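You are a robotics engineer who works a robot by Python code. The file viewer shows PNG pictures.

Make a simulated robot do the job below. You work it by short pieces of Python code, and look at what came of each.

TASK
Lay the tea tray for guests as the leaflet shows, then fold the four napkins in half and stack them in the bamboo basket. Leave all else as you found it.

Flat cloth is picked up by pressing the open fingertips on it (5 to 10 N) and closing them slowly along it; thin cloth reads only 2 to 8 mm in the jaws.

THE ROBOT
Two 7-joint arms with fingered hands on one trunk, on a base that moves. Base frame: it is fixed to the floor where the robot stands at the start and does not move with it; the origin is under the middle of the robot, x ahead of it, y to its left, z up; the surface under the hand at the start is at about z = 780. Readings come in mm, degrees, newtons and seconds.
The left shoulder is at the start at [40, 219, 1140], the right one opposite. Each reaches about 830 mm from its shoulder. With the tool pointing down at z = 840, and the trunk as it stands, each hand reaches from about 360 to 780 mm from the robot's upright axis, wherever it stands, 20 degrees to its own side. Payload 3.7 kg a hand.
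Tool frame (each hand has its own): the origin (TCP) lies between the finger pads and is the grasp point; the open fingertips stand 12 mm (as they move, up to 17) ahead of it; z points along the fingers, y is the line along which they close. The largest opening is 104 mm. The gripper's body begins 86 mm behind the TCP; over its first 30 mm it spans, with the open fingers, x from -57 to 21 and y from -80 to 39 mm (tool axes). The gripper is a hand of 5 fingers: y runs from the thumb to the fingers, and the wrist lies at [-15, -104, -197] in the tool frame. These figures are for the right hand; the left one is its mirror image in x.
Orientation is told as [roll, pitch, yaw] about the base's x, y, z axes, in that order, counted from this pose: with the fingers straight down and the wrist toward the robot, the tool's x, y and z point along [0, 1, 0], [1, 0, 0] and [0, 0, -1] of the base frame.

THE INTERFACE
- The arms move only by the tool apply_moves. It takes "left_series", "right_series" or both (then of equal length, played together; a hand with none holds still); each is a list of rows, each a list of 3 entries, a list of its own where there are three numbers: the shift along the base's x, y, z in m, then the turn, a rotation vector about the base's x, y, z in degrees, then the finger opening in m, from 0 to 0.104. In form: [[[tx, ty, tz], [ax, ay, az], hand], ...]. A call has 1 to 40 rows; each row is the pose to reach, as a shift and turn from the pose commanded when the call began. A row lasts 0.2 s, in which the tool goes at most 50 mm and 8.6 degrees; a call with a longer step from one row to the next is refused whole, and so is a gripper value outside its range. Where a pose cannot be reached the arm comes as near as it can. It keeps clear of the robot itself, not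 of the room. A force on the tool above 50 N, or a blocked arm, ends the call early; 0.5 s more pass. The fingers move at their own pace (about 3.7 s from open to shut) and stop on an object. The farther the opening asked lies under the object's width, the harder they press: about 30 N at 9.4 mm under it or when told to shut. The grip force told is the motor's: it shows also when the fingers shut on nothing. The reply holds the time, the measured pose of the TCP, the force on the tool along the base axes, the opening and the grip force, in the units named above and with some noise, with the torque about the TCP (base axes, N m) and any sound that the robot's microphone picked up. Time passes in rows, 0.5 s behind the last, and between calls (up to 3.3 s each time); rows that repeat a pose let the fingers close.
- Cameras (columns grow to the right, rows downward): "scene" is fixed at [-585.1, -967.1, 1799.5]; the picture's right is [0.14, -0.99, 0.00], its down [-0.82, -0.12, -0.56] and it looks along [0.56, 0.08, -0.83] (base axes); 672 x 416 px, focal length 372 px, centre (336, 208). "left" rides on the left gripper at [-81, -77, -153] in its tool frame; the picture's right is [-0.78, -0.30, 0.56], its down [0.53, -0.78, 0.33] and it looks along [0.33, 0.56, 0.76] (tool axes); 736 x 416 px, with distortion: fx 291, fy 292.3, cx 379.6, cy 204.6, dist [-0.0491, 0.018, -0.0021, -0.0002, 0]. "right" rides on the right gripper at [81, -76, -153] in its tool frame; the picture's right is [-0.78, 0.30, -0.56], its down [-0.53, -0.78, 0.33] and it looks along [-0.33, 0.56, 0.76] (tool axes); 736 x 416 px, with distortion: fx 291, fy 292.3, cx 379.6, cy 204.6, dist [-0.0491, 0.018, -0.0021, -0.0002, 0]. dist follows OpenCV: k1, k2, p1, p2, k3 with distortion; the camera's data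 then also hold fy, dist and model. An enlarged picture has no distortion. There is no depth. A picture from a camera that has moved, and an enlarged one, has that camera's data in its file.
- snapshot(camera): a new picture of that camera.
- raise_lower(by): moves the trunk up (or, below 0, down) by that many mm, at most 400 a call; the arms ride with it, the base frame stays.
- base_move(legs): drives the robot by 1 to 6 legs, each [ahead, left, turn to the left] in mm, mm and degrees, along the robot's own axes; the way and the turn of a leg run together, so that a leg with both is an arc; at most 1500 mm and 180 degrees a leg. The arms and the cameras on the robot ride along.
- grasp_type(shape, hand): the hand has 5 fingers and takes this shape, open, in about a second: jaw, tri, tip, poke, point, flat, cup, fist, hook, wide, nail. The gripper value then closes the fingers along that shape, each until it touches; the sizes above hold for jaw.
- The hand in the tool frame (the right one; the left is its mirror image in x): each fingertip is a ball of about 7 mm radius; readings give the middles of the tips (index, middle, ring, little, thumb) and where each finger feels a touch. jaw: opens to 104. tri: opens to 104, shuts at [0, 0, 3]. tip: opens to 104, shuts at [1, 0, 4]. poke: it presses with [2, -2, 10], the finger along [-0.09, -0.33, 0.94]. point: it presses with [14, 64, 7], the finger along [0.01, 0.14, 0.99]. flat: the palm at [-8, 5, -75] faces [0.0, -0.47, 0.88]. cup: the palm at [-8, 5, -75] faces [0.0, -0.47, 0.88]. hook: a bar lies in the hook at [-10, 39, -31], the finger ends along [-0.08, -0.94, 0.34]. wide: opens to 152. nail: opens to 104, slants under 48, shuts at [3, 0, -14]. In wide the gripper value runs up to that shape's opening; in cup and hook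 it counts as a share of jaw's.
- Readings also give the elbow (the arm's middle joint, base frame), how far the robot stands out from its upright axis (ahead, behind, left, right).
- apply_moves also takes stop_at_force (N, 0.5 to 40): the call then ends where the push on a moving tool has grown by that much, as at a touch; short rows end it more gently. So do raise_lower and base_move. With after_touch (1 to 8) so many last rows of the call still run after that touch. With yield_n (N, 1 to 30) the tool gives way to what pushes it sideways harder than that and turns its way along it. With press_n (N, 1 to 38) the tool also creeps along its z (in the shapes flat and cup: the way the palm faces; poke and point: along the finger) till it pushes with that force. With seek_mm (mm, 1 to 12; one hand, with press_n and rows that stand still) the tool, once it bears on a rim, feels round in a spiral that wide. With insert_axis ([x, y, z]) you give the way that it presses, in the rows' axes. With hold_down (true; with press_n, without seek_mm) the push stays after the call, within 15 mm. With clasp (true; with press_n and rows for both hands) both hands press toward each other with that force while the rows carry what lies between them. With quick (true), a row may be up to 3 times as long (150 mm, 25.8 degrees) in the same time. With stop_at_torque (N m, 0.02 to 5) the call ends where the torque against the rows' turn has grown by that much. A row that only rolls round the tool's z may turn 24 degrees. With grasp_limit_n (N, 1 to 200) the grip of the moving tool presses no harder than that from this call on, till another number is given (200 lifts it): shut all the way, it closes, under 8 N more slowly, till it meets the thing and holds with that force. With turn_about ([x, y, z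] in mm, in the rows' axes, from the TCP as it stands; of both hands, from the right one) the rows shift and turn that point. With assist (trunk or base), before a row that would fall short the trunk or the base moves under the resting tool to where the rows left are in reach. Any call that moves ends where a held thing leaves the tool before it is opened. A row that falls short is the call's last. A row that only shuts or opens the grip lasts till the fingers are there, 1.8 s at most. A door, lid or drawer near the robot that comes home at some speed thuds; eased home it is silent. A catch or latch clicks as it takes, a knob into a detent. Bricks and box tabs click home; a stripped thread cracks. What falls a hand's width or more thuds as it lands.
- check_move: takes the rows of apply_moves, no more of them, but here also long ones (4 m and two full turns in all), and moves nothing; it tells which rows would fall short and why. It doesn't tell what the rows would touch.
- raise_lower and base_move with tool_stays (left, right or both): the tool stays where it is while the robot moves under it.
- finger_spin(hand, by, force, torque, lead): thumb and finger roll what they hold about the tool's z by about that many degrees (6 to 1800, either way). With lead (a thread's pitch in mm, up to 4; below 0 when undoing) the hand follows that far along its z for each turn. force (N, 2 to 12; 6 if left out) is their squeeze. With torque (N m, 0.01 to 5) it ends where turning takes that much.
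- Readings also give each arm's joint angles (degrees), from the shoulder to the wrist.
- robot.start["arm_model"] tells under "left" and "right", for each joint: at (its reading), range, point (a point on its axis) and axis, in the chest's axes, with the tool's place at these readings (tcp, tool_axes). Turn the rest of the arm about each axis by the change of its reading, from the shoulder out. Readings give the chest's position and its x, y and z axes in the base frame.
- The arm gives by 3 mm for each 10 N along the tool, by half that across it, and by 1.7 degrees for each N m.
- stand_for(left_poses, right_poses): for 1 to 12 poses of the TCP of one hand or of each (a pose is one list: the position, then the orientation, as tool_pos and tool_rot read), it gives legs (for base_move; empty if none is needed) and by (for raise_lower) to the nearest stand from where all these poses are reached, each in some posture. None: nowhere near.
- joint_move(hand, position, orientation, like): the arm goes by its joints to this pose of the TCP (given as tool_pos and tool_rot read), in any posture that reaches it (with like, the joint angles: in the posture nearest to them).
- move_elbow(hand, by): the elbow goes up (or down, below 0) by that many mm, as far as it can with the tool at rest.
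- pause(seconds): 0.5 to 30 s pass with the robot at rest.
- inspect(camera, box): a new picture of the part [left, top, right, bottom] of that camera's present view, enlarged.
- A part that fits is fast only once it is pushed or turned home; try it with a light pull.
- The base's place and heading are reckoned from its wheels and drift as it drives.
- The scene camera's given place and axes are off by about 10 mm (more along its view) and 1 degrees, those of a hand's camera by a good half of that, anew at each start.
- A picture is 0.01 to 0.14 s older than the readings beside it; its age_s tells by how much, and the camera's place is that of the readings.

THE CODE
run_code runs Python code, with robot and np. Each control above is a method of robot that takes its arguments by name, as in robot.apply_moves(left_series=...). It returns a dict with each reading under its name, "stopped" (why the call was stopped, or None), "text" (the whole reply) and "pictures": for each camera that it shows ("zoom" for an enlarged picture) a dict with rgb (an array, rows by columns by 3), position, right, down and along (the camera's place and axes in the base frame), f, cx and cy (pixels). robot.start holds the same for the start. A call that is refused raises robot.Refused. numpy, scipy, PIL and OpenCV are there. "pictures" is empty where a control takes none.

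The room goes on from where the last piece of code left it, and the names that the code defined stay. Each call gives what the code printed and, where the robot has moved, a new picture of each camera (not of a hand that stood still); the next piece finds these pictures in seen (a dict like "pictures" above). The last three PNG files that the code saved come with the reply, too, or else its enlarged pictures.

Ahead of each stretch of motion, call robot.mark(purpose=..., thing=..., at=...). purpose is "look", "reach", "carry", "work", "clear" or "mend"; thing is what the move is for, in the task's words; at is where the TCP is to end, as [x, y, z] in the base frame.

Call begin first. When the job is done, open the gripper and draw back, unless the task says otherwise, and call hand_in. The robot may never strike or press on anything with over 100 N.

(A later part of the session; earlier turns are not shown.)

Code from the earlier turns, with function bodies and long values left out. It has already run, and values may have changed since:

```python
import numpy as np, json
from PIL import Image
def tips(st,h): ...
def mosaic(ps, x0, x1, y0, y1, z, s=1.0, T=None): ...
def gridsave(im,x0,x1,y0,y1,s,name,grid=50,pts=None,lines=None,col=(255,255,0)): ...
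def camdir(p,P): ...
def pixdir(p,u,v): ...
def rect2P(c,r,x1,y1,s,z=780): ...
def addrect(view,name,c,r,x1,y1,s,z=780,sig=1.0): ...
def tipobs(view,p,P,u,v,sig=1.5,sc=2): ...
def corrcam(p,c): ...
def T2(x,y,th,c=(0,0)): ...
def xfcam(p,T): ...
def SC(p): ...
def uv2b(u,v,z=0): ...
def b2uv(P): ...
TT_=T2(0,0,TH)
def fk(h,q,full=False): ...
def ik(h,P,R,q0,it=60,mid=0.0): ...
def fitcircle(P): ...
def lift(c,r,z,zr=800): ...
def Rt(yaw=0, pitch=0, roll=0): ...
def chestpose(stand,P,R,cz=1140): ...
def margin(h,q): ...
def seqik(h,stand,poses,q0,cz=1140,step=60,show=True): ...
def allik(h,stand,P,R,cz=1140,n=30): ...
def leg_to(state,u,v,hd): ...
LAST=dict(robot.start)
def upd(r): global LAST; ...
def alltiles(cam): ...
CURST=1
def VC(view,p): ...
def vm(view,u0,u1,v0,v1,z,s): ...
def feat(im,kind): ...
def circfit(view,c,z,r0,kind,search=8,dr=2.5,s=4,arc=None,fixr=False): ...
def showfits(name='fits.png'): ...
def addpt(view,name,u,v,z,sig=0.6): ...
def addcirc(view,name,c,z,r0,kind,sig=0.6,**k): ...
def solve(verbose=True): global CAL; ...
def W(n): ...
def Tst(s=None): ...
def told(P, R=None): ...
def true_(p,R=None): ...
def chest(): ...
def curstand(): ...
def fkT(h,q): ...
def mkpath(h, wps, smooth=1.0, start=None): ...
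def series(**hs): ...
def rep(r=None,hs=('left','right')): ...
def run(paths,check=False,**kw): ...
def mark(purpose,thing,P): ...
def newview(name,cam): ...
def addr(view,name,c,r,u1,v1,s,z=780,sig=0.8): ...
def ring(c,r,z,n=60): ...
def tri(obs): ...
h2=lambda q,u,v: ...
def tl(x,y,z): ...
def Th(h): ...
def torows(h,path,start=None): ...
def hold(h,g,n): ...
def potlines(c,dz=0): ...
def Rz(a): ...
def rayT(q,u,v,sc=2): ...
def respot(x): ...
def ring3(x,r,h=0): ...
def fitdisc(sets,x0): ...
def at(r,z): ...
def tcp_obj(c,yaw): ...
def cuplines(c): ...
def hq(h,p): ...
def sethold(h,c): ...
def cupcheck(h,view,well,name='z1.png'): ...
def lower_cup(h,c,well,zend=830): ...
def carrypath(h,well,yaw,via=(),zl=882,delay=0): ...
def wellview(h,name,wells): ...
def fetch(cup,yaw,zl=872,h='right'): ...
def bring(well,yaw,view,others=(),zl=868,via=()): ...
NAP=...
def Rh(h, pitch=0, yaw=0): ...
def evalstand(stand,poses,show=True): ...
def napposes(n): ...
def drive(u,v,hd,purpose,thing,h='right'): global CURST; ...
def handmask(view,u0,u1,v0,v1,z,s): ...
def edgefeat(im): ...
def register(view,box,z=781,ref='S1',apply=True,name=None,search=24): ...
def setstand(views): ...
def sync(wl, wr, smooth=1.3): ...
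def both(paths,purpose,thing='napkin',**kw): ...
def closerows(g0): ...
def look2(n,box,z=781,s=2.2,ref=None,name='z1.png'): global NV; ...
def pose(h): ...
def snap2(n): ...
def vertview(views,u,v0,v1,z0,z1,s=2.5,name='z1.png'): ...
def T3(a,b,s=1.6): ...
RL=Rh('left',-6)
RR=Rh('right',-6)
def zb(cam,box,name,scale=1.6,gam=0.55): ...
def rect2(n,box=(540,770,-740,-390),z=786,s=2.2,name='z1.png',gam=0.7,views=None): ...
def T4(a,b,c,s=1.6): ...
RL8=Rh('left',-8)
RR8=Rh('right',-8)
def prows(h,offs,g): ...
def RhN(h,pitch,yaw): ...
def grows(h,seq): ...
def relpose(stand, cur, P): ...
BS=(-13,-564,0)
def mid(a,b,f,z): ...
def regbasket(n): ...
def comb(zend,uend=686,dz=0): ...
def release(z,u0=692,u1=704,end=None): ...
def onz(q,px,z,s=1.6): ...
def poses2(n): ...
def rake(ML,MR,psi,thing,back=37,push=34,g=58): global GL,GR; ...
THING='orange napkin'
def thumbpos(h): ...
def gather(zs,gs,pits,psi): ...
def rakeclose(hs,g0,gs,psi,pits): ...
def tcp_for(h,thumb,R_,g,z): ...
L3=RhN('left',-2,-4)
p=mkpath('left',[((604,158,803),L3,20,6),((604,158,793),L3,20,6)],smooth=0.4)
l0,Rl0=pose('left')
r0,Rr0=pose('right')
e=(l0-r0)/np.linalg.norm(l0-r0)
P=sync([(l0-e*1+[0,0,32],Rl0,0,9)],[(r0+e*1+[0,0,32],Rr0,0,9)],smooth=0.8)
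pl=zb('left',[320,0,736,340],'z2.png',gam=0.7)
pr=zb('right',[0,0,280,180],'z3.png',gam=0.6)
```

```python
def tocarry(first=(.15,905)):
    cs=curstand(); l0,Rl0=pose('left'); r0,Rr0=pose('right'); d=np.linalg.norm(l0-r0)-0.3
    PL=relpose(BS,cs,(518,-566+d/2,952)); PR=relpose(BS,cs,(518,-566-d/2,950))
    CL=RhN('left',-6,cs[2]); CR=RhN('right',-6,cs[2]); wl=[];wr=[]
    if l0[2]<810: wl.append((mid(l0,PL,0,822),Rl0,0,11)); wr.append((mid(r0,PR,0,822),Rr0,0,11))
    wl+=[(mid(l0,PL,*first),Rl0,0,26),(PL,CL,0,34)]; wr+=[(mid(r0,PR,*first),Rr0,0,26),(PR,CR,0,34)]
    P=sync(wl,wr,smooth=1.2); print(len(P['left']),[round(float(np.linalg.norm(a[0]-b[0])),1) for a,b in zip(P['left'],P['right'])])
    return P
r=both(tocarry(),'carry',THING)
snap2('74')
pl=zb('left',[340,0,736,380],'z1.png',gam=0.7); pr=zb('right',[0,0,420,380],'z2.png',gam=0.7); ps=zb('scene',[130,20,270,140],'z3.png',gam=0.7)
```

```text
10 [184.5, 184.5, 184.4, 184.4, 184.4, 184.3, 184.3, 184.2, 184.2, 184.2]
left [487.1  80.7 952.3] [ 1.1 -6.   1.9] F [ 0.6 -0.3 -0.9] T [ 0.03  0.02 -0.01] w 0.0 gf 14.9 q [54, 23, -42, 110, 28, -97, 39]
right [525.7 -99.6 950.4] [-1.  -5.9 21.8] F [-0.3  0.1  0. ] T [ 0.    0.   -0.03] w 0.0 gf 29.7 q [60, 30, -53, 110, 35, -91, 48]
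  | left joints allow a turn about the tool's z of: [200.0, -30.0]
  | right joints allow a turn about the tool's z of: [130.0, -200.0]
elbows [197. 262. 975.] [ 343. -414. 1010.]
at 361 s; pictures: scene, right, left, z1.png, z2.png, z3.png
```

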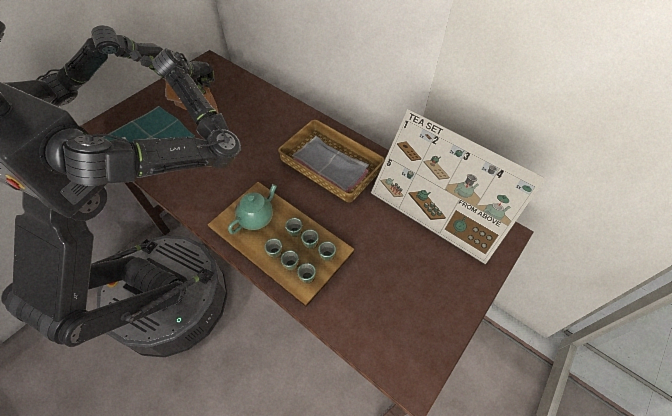

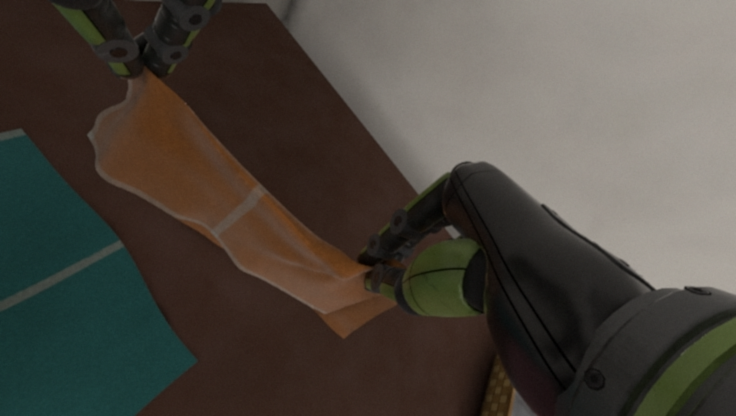

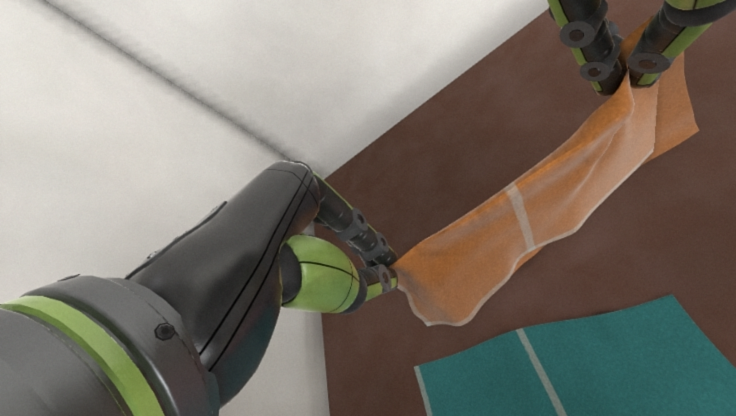

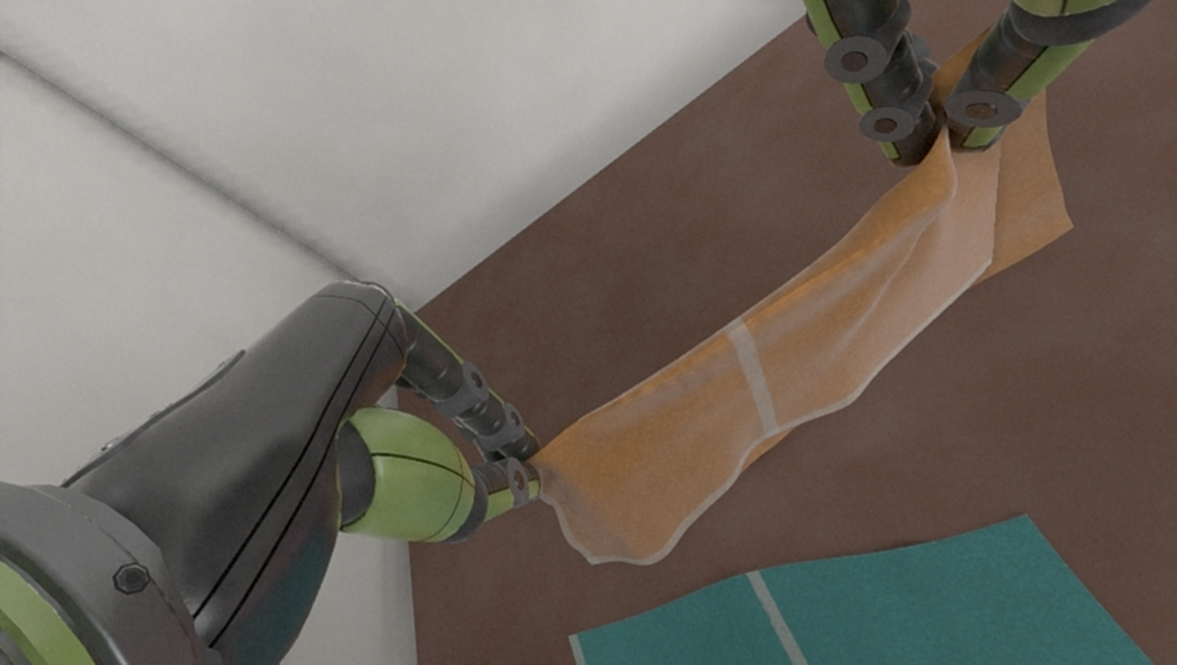

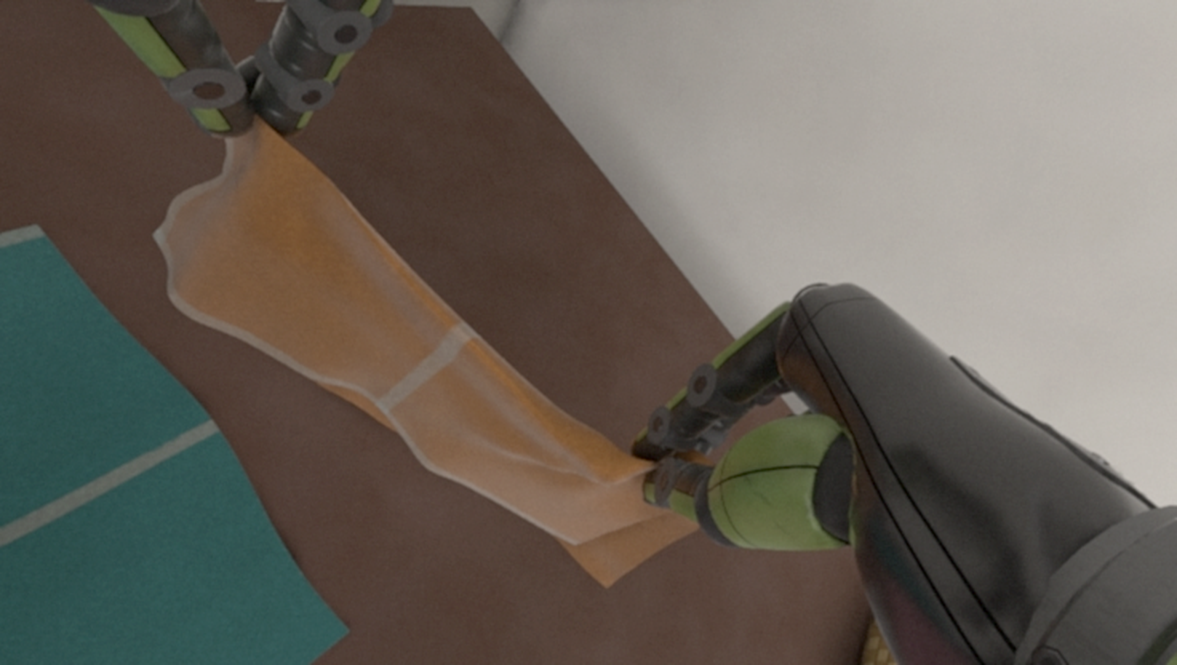

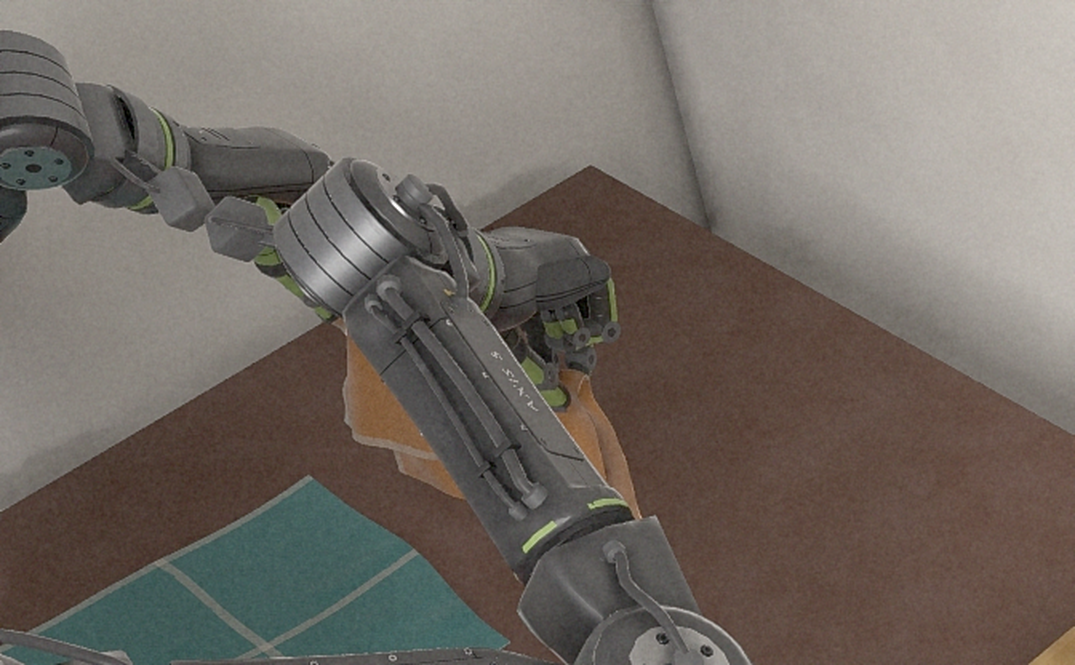

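```python
ql=VC('L74',pl); qr=VC('R74',pr)
print([T3(a,b).round(0) for a,b in [((590,562),(153,233)),((770,435),(383,412)),((992,263),(578,545)),((1073,227),(608,588))]])
r=drive(-13,-564,0,'carry',THING)
snap2('75')
rect2('75',box=(480,830,-800,-350),z=828,s=1.3,views=['L75','R75','S1'])
```

```text
[array([474., 114., 842.]), array([499.,  -2., 834.]), array([ 522., -119.,  848.]), array([ 517., -145.,  852.])]
stand 7 [  -8.  -566.7   -0.1] elbows [ 278. -238.  975.] [ 280. -929. 1010.]
left [ 524.9 -476.8  952.1] [  1.1  -6.  -10.2] F [ 0.6 -0.7 -0.8] T [0.08 0.02 0.02] w 0.0 gf 15.6 q [54, 22, -42, 110, 28, -97, 39]
right [ 522.9 -661.5  950.6] [-1.  -5.9  9.8] F [-0.3  0.1 -0.3] T [-0.   -0.01 -0.01] w 0.0 gf 29.6 q [60, 30, -53, 110, 35, -91, 48]
at 364 s; pictures: scene, right, left, z1.png
```

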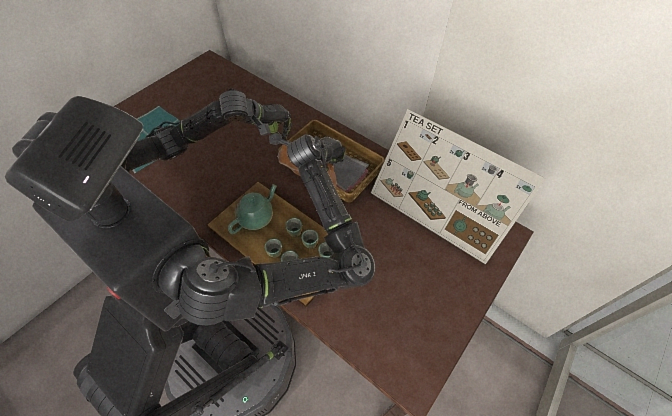

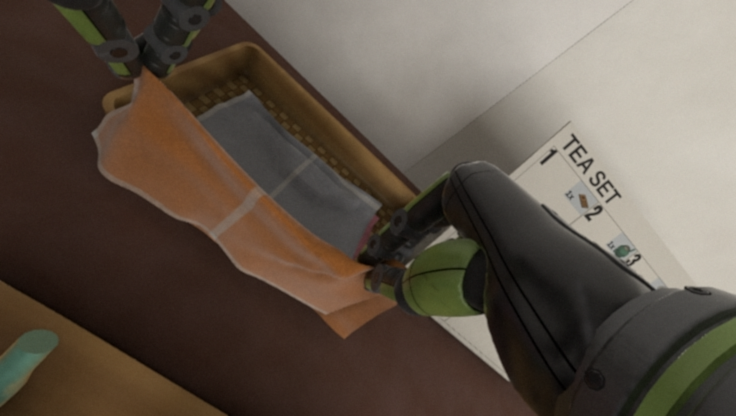

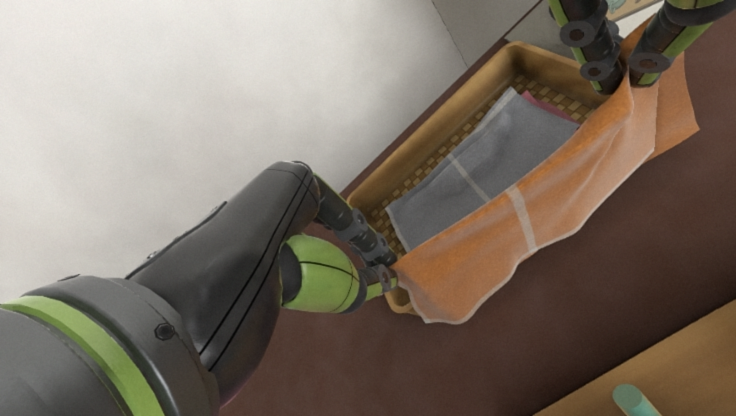

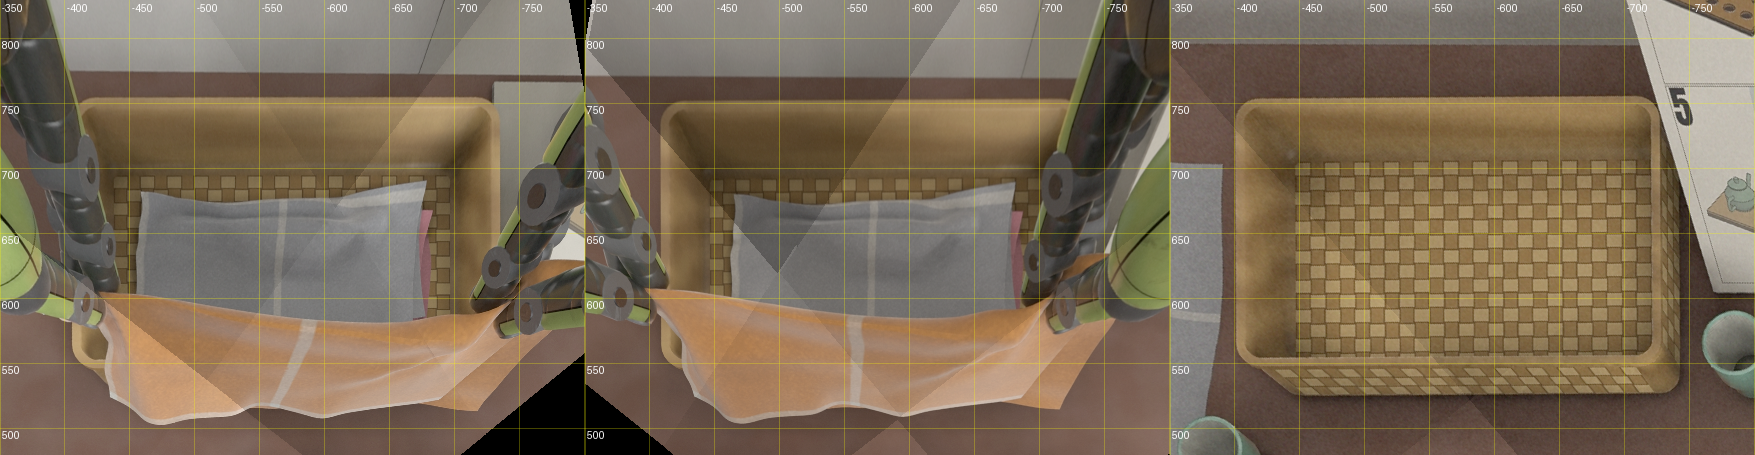

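```python
CAL['st'][CURST][:2]+=TT_[:2,:2]@np.array([2,7.5])
def comb(zend,uend=686,dz=0,vc=-564,widen=0):
    l0,r0=pose('left')[0],pose('right')[0]; d=np.linalg.norm(l0-r0)+widen
    pts=[(542,914),(592,874+dz/2),(640,838+dz),(uend,zend)]; sp=[28,26,22,15]
    return sync([((u,vc+d/2,z+2),RL,0,s) for (u,z),s in zip(pts,sp)],[((u,vc-d/2,z),RR,0,s) for (u,z),s in zip(pts,sp)],smooth=0.9)
P=comb(828,690,6,vc=-560,widen=1); print(len(P['left']))
r=both(P,'carry',THING)
snap2('76'); rect2('76',z=796)
pl=zb('left',[340,0,736,416],'z2.png',gam=0.6); ps=zb('scene',[275,105,385,195],'z3.png',gam=0.6)
```

```text
12
left [ 690.6 -466.7  829.9] [  0.9  -6.1 -10. ] F [ 0.7 -0.4 -0.5] T [ 0.04  0.05 -0.01] w 0.0 gf 15.1 q [58, 10, -45, 57, 26, -60, 23]
right [ 690.  -652.1  828. ] [-1.  -5.9  9.8] F [-0.2 -0.1  0. ] T [0.03 0.01 0.02] w 0.0 gf 29.8 q [62, 13, -56, 56, 32, -56, 28]
  | left joints allow a turn about the tool's z of: [50.0, -60.0]
  | right joints allow a turn about the tool's z of: [60.0, -40.0]
elbows [ 307. -300.  988.] [ 312. -832. 1003.]
at 367 s; pictures: scene, right, left, z1.png, z2.png, z3.png
```

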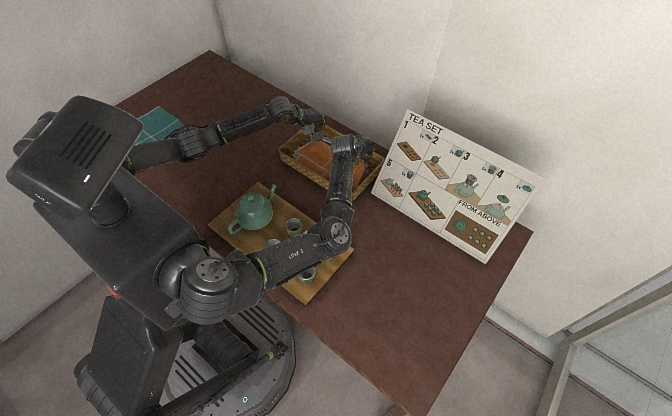

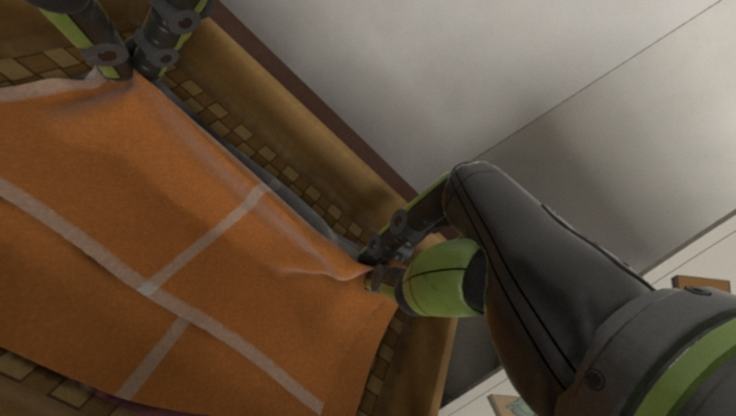

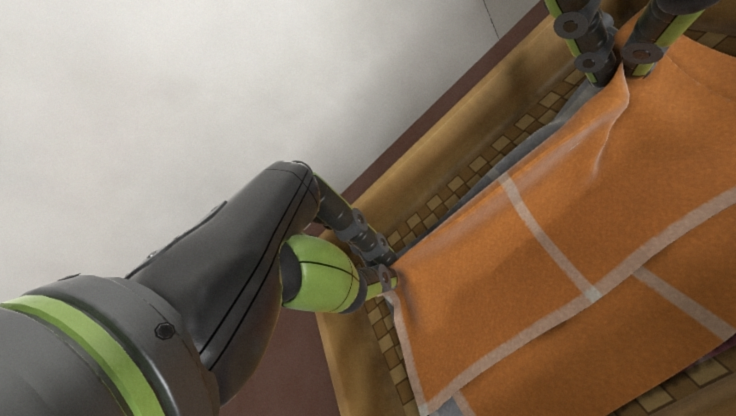

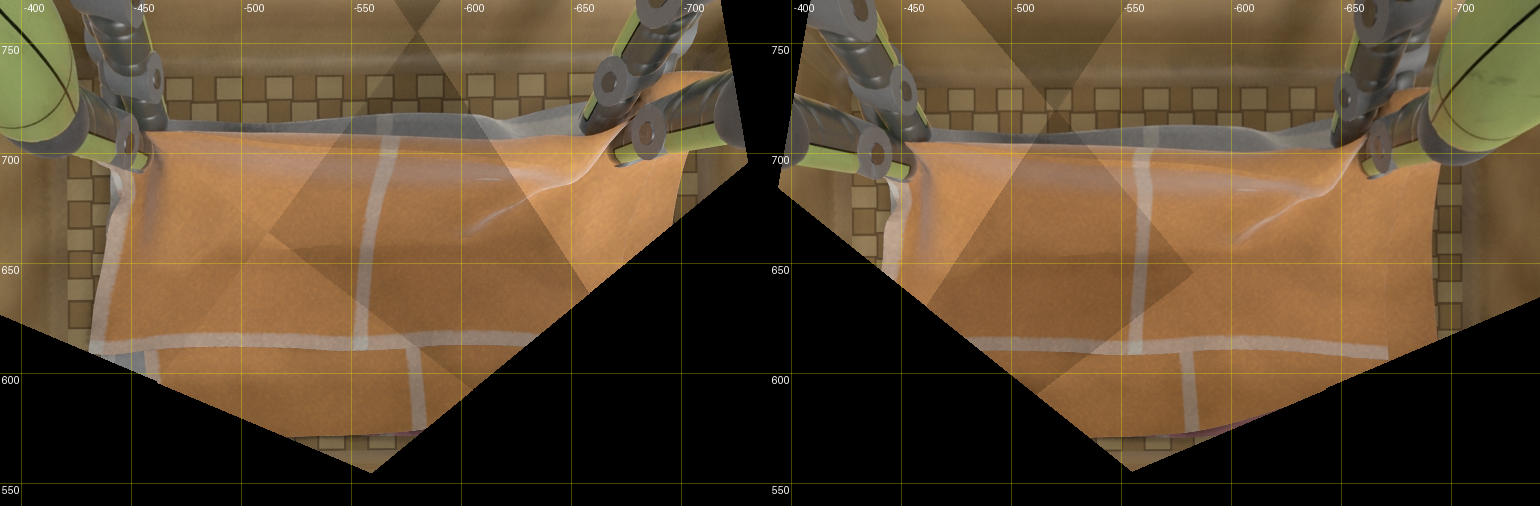

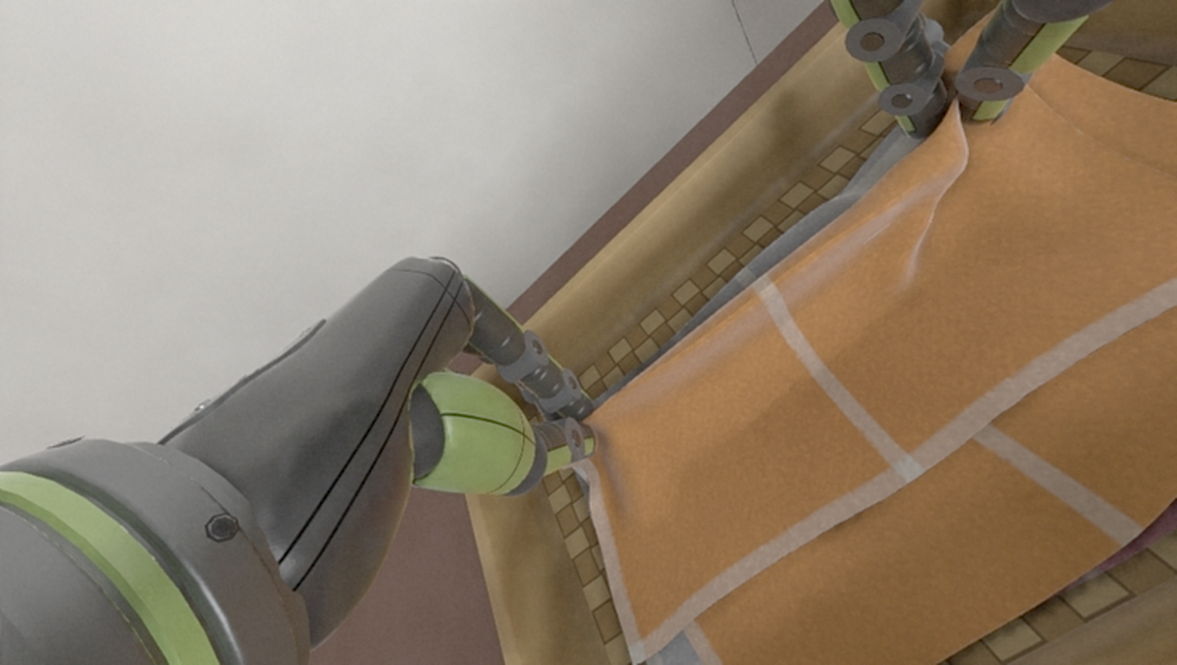

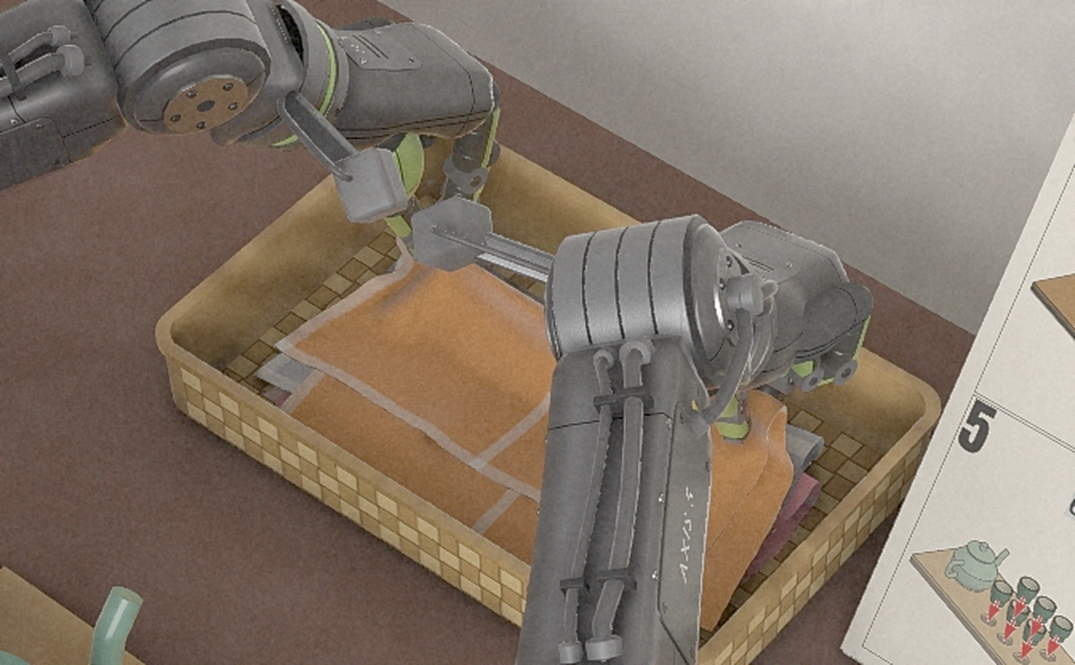

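```python
Lp=[(645,-478,880),(605,-488,910),(565,-492,913),(568,-492,909),(585,-490,899),(610,-486,880),(640,-481,850)]
Rp=[(648,-663,875),(612,-672,900),(585,-676,905),(588,-676,902),(605,-674,893),(630,-670,876),(660,-665,848)]
sp=[24,20,16,6,12,14,16]
P=sync([(p,RL,0,s) for p,s in zip(Lp,sp)],[(p,RR,0,s) for p,s in zip(Rp,sp)],smooth=0.5); print(len(P['left']),[round(float(np.linalg.norm(a[0]-b[0])),1) for a,b in zip(P['left'],P['right'])])
r=both(P,'work',THING)
snap2('77'); rect2('77',z=796)
pl=zb('left',[340,0,736,416],'z2.png',gam=0.6); ps=zb('scene',[275,105,385,195],'z3.png',gam=0.6)
```

```text
17 [185.3, 185.2, 185.1, 184.9, 184.7, 184.4, 184.6, 184.9, 185.2, 185.2, 185.2, 185.2, 185.1, 185.1, 185.1, 185.1, 185.1]
left [ 639.3 -480.7  850. ] [  1.1  -5.8 -10. ] F [ 0.6 -0.2 -1.1] T [ 0.   -0.02 -0.02] w 0.0 gf 14.7 q [54, 14, -46, 76, 23, -71, 30]
right [ 660.  -665.2  847.9] [-1.  -5.9 10.4] F [-0.5 -0.1 -0.1] T [ 0.02 -0.04  0.  ] w 0.0 gf 30.3 q [60, 19, -55, 70, 32, -62, 32]
  | left joints allow a turn about the tool's z of: [80.0, -80.0]
  | right joints allow a turn about the tool's z of: [80.0, -60.0]
elbows [ 290. -277.  968.] [ 300. -867.  997.]
at 371 s; pictures: scene, right, left, z1.png, z2.png, z3.png
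```

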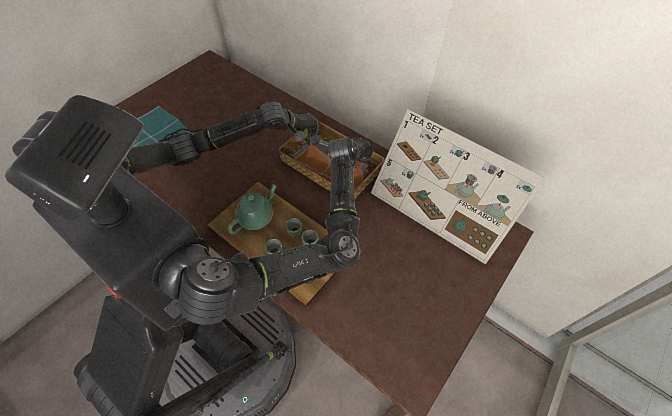

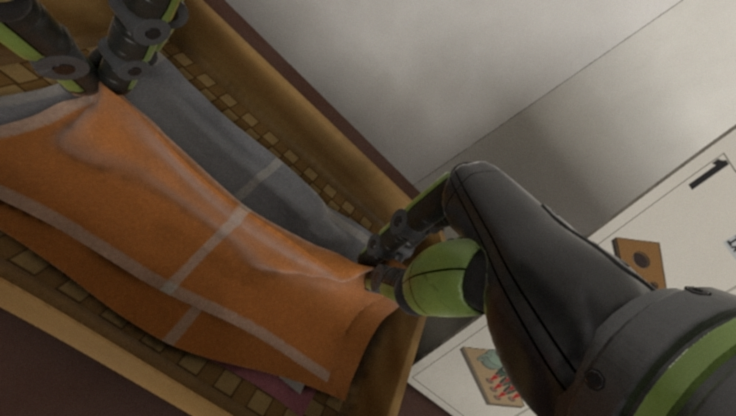

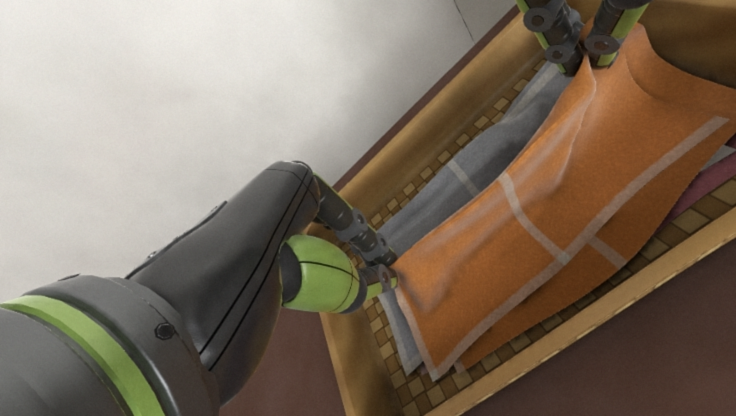

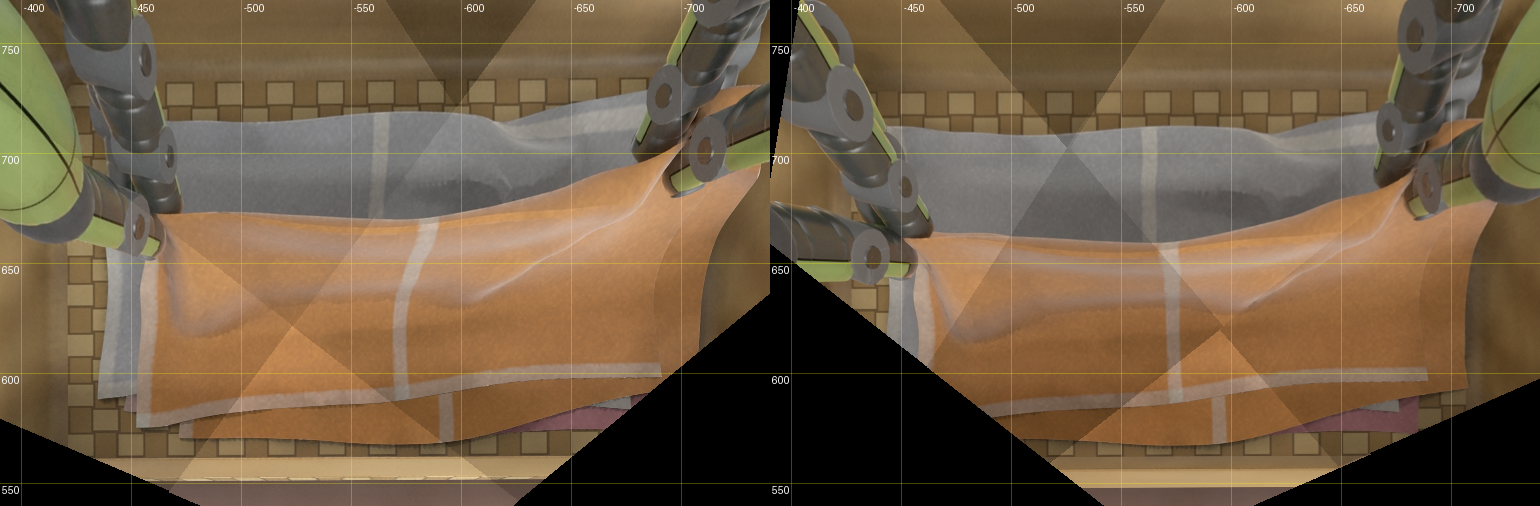

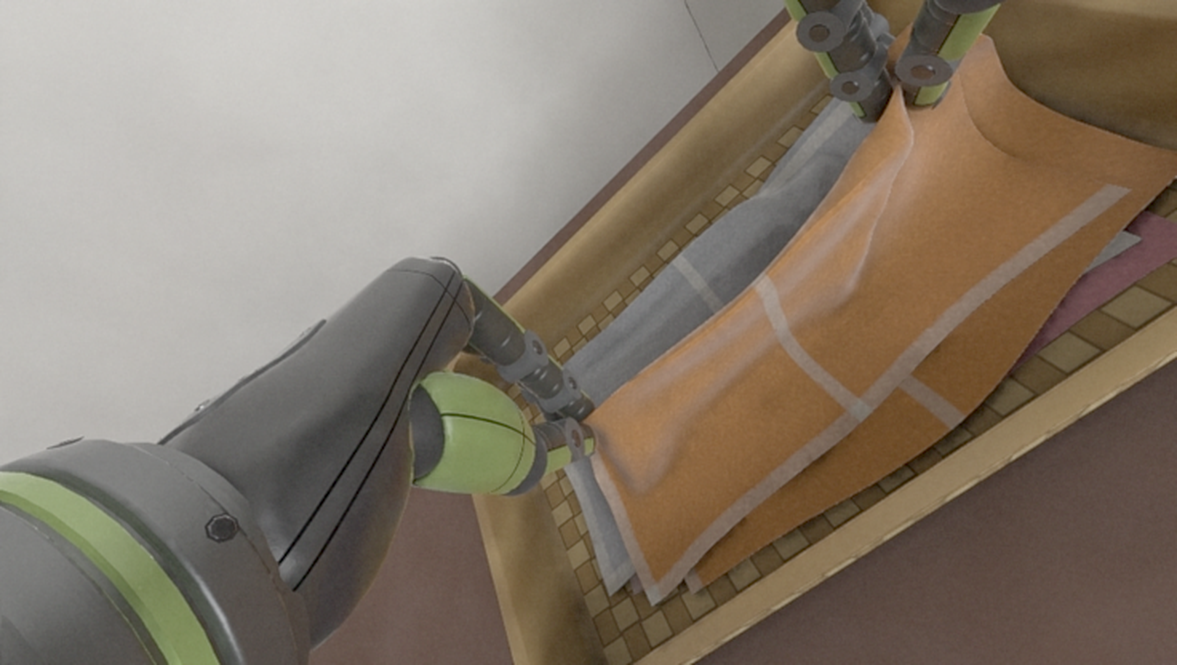

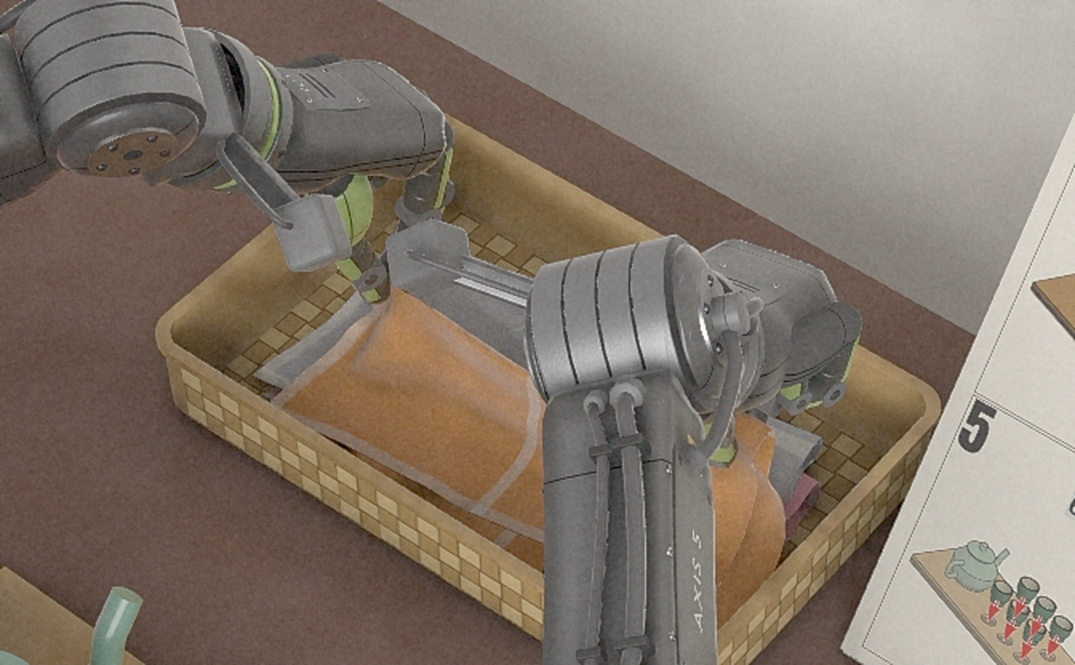

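```python
P=sync([((657,-480,829),RL,0,13),((666,-480,812),RL,0,11)],[((678,-664,830),RR,0,13),((686,-664,816),RR,0,11)],smooth=0.6)
r=both(P,'carry',THING)
wl=[((671,-480,812),RL8,14,15,2),((680,-480,813),RL8,14,8),((682,-478,842),RL,14,18),((645,-466,902),RL,58,36)]
wr=[((691,-664,816),RR8,14,15,2),((703,-664,817),RR8,14,8),((701,-664,845),RR,14,18),((640,-662,900),RR,58,36)]
r=both(sync(wl,wr,smooth=0.6),'clear',THING)
snap2('78'); rect2('78',z=797)
pl=zb('left',[340,60,736,380],'z2.png',gam=0.7); ps=zb('scene',[275,105,385,195],'z3.png',gam=0.6)
```

```text
left [ 665.6 -480.1  812. ] [ 1.  -5.8 -9.9] F [ 0.2 -0.4 -0.6] T [ 0.05 -0.02  0.01] w 0.0 gf 14.3 q [54, 11, -46, 64, 22, -62, 27]
right [ 686.3 -664.   815.6] [-1.4 -5.9 10. ] F [-0.7 -0.   0. ] T [ 0.02 -0.05 -0.01] w 0.0 gf 29.6 q [60, 14, -56, 57, 32, -55, 28]
  | left joints allow a turn about the tool's z of: [60.0, -70.0]
  | right joints allow a turn about the tool's z of: [60.0, -50.0]
elbows [ 294. -295.  968.] [ 307. -840.  997.]
left [ 645.3 -465.5  901.3] [  1.4  -5.9 -10.2] F [ 0.5 -0.4 -0.7] T [0.04 0.01 0.01] w 56.9 gf 0.0 q [59, 16, -44, 78, 27, -76, 28]
right [ 639.4 -662.   900.4] [-1.  -6.1 10.4] F [-0.   0.1  0.4] T [-0.02  0.06 -0.01] w 56.4 gf 0.1 q [63, 22, -55, 80, 35, -71, 35]
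  | left joints allow a turn about the tool's z of: [80.0, -90.0]
  | right joints allow a turn about the tool's z of: [90.0, -80.0]
elbows [ 303. -267.  992.] [ 302. -883. 1014.]
at 376 s; pictures: scene, right, left, z1.png, z2.png, z3.png
```

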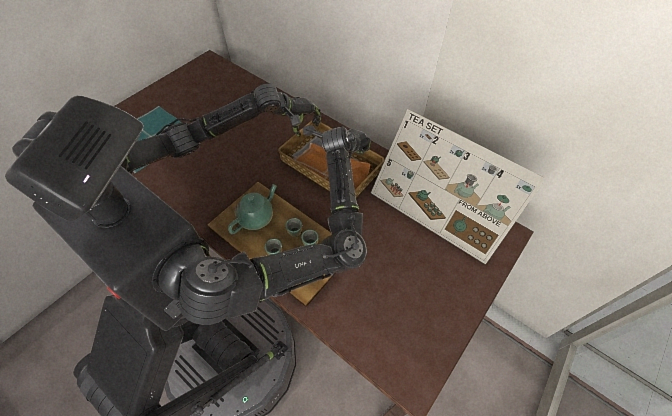

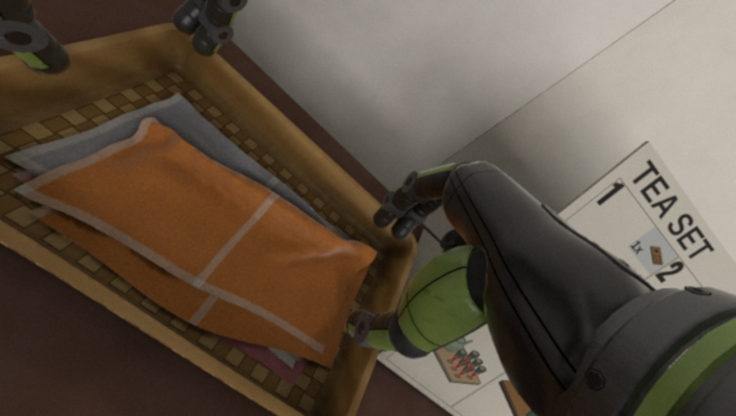

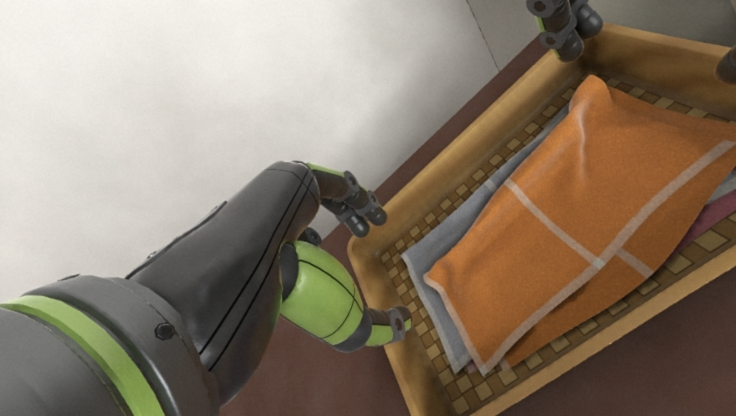

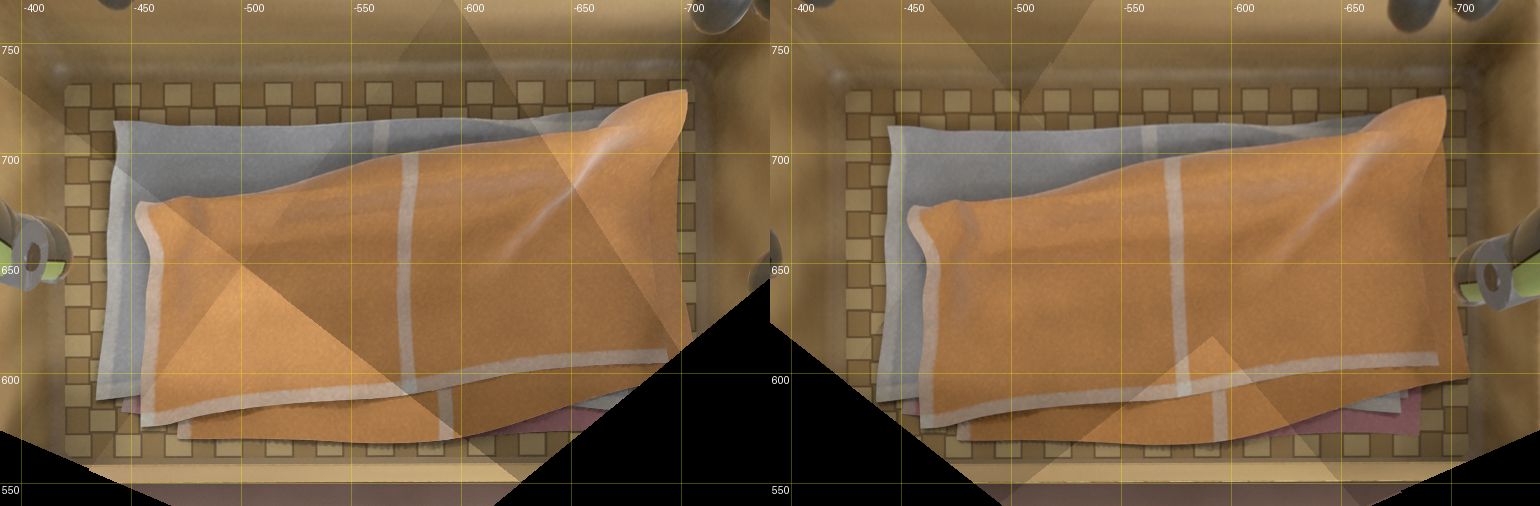

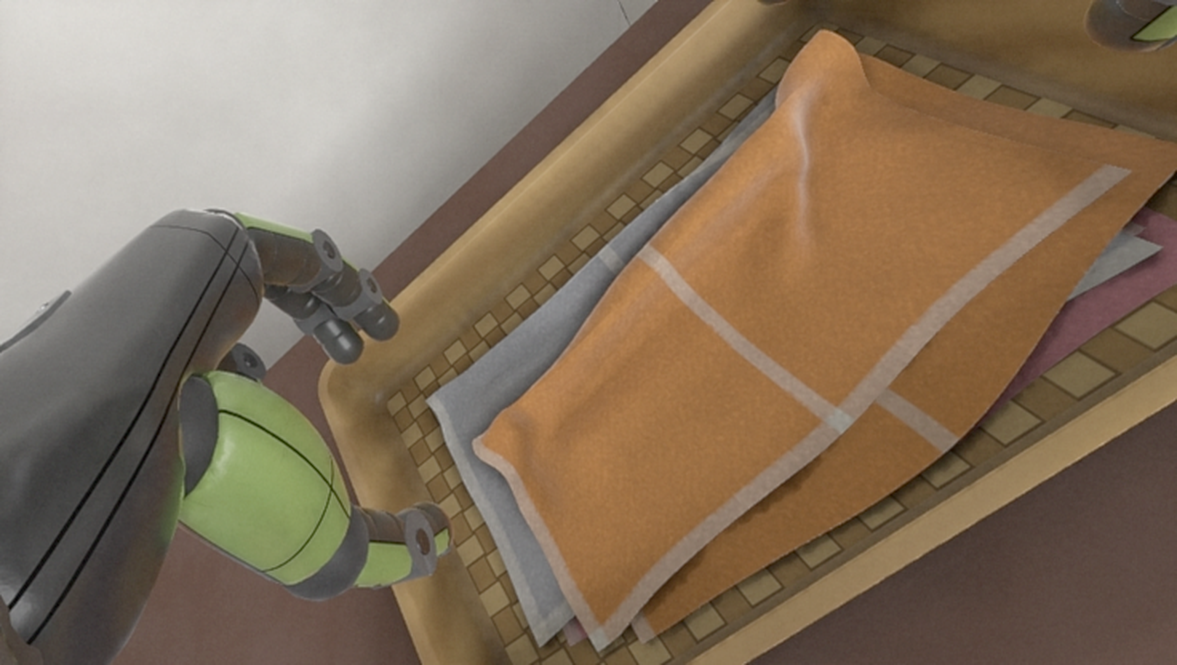

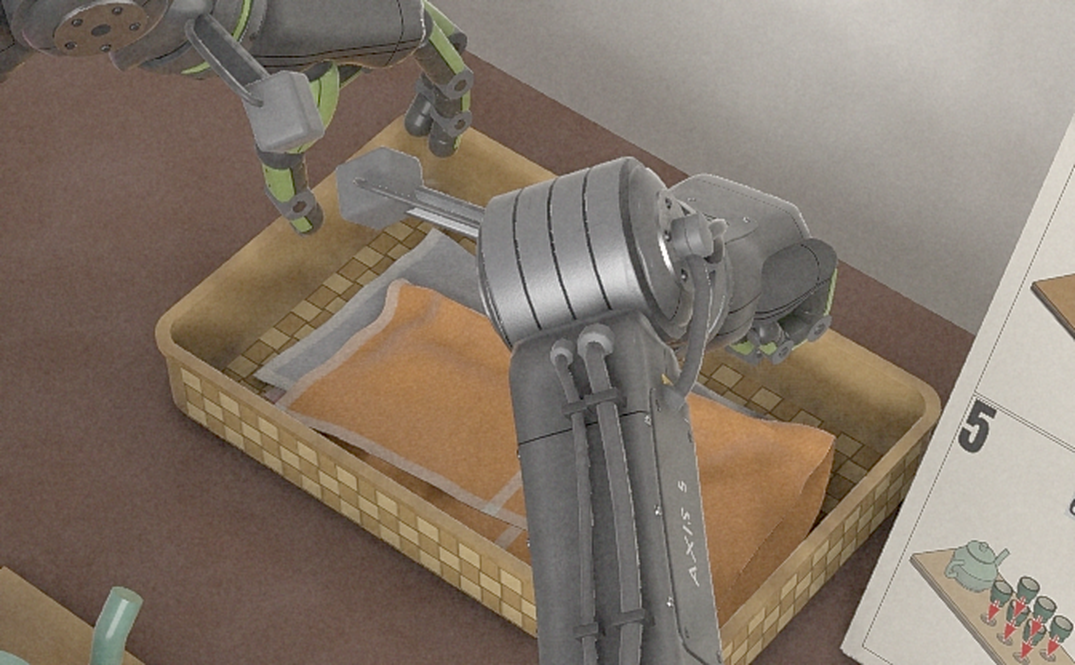

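```python
import inspect as _insp
print(NAP)
rep()
print(curstand(), CURST)
```

```text
{'pink': ((321, -145), (322, -345)), 'gray': ((627, -126), (615, -326)), 'teal': ((330, 155), (314, -45)), 'orange': ((621, 173), (624, -27))}
left [ 645.3 -465.5  901.3] [  1.4  -5.9 -10.2] F [ 0.5 -0.4 -0.7] T [0.04 0.01 0.01] w 56.9 gf 0.0 q [59, 16, -44, 78, 27, -76, 28]
right [ 639.4 -662.   900.4] [-1.  -6.1 10.4] F [-0.   0.1  0.4] T [-0.02  0.06 -0.01] w 56.4 gf 0.1 q [63, 22, -55, 80, 35, -71, 35]
(np.float64(-5.083423767989813), np.float64(-558.3292316821033), np.float64(-0.0714461629746121)) 7
at 376 s; pictures: none, as the robot has not moved
```

```python
p=robot.snapshot(camera='scene')['pictures']['scene']
Image.fromarray(p['rgb']).resize((1344,832),Image.LANCZOS).save('s.png')
for c in ('left','right'):
    Image.fromarray(robot.snapshot(camera=c)['pictures'][c]['rgb']).save(c+'.png')
```

```text
at 376 s; pictures: s.png, left.png, right.png
```

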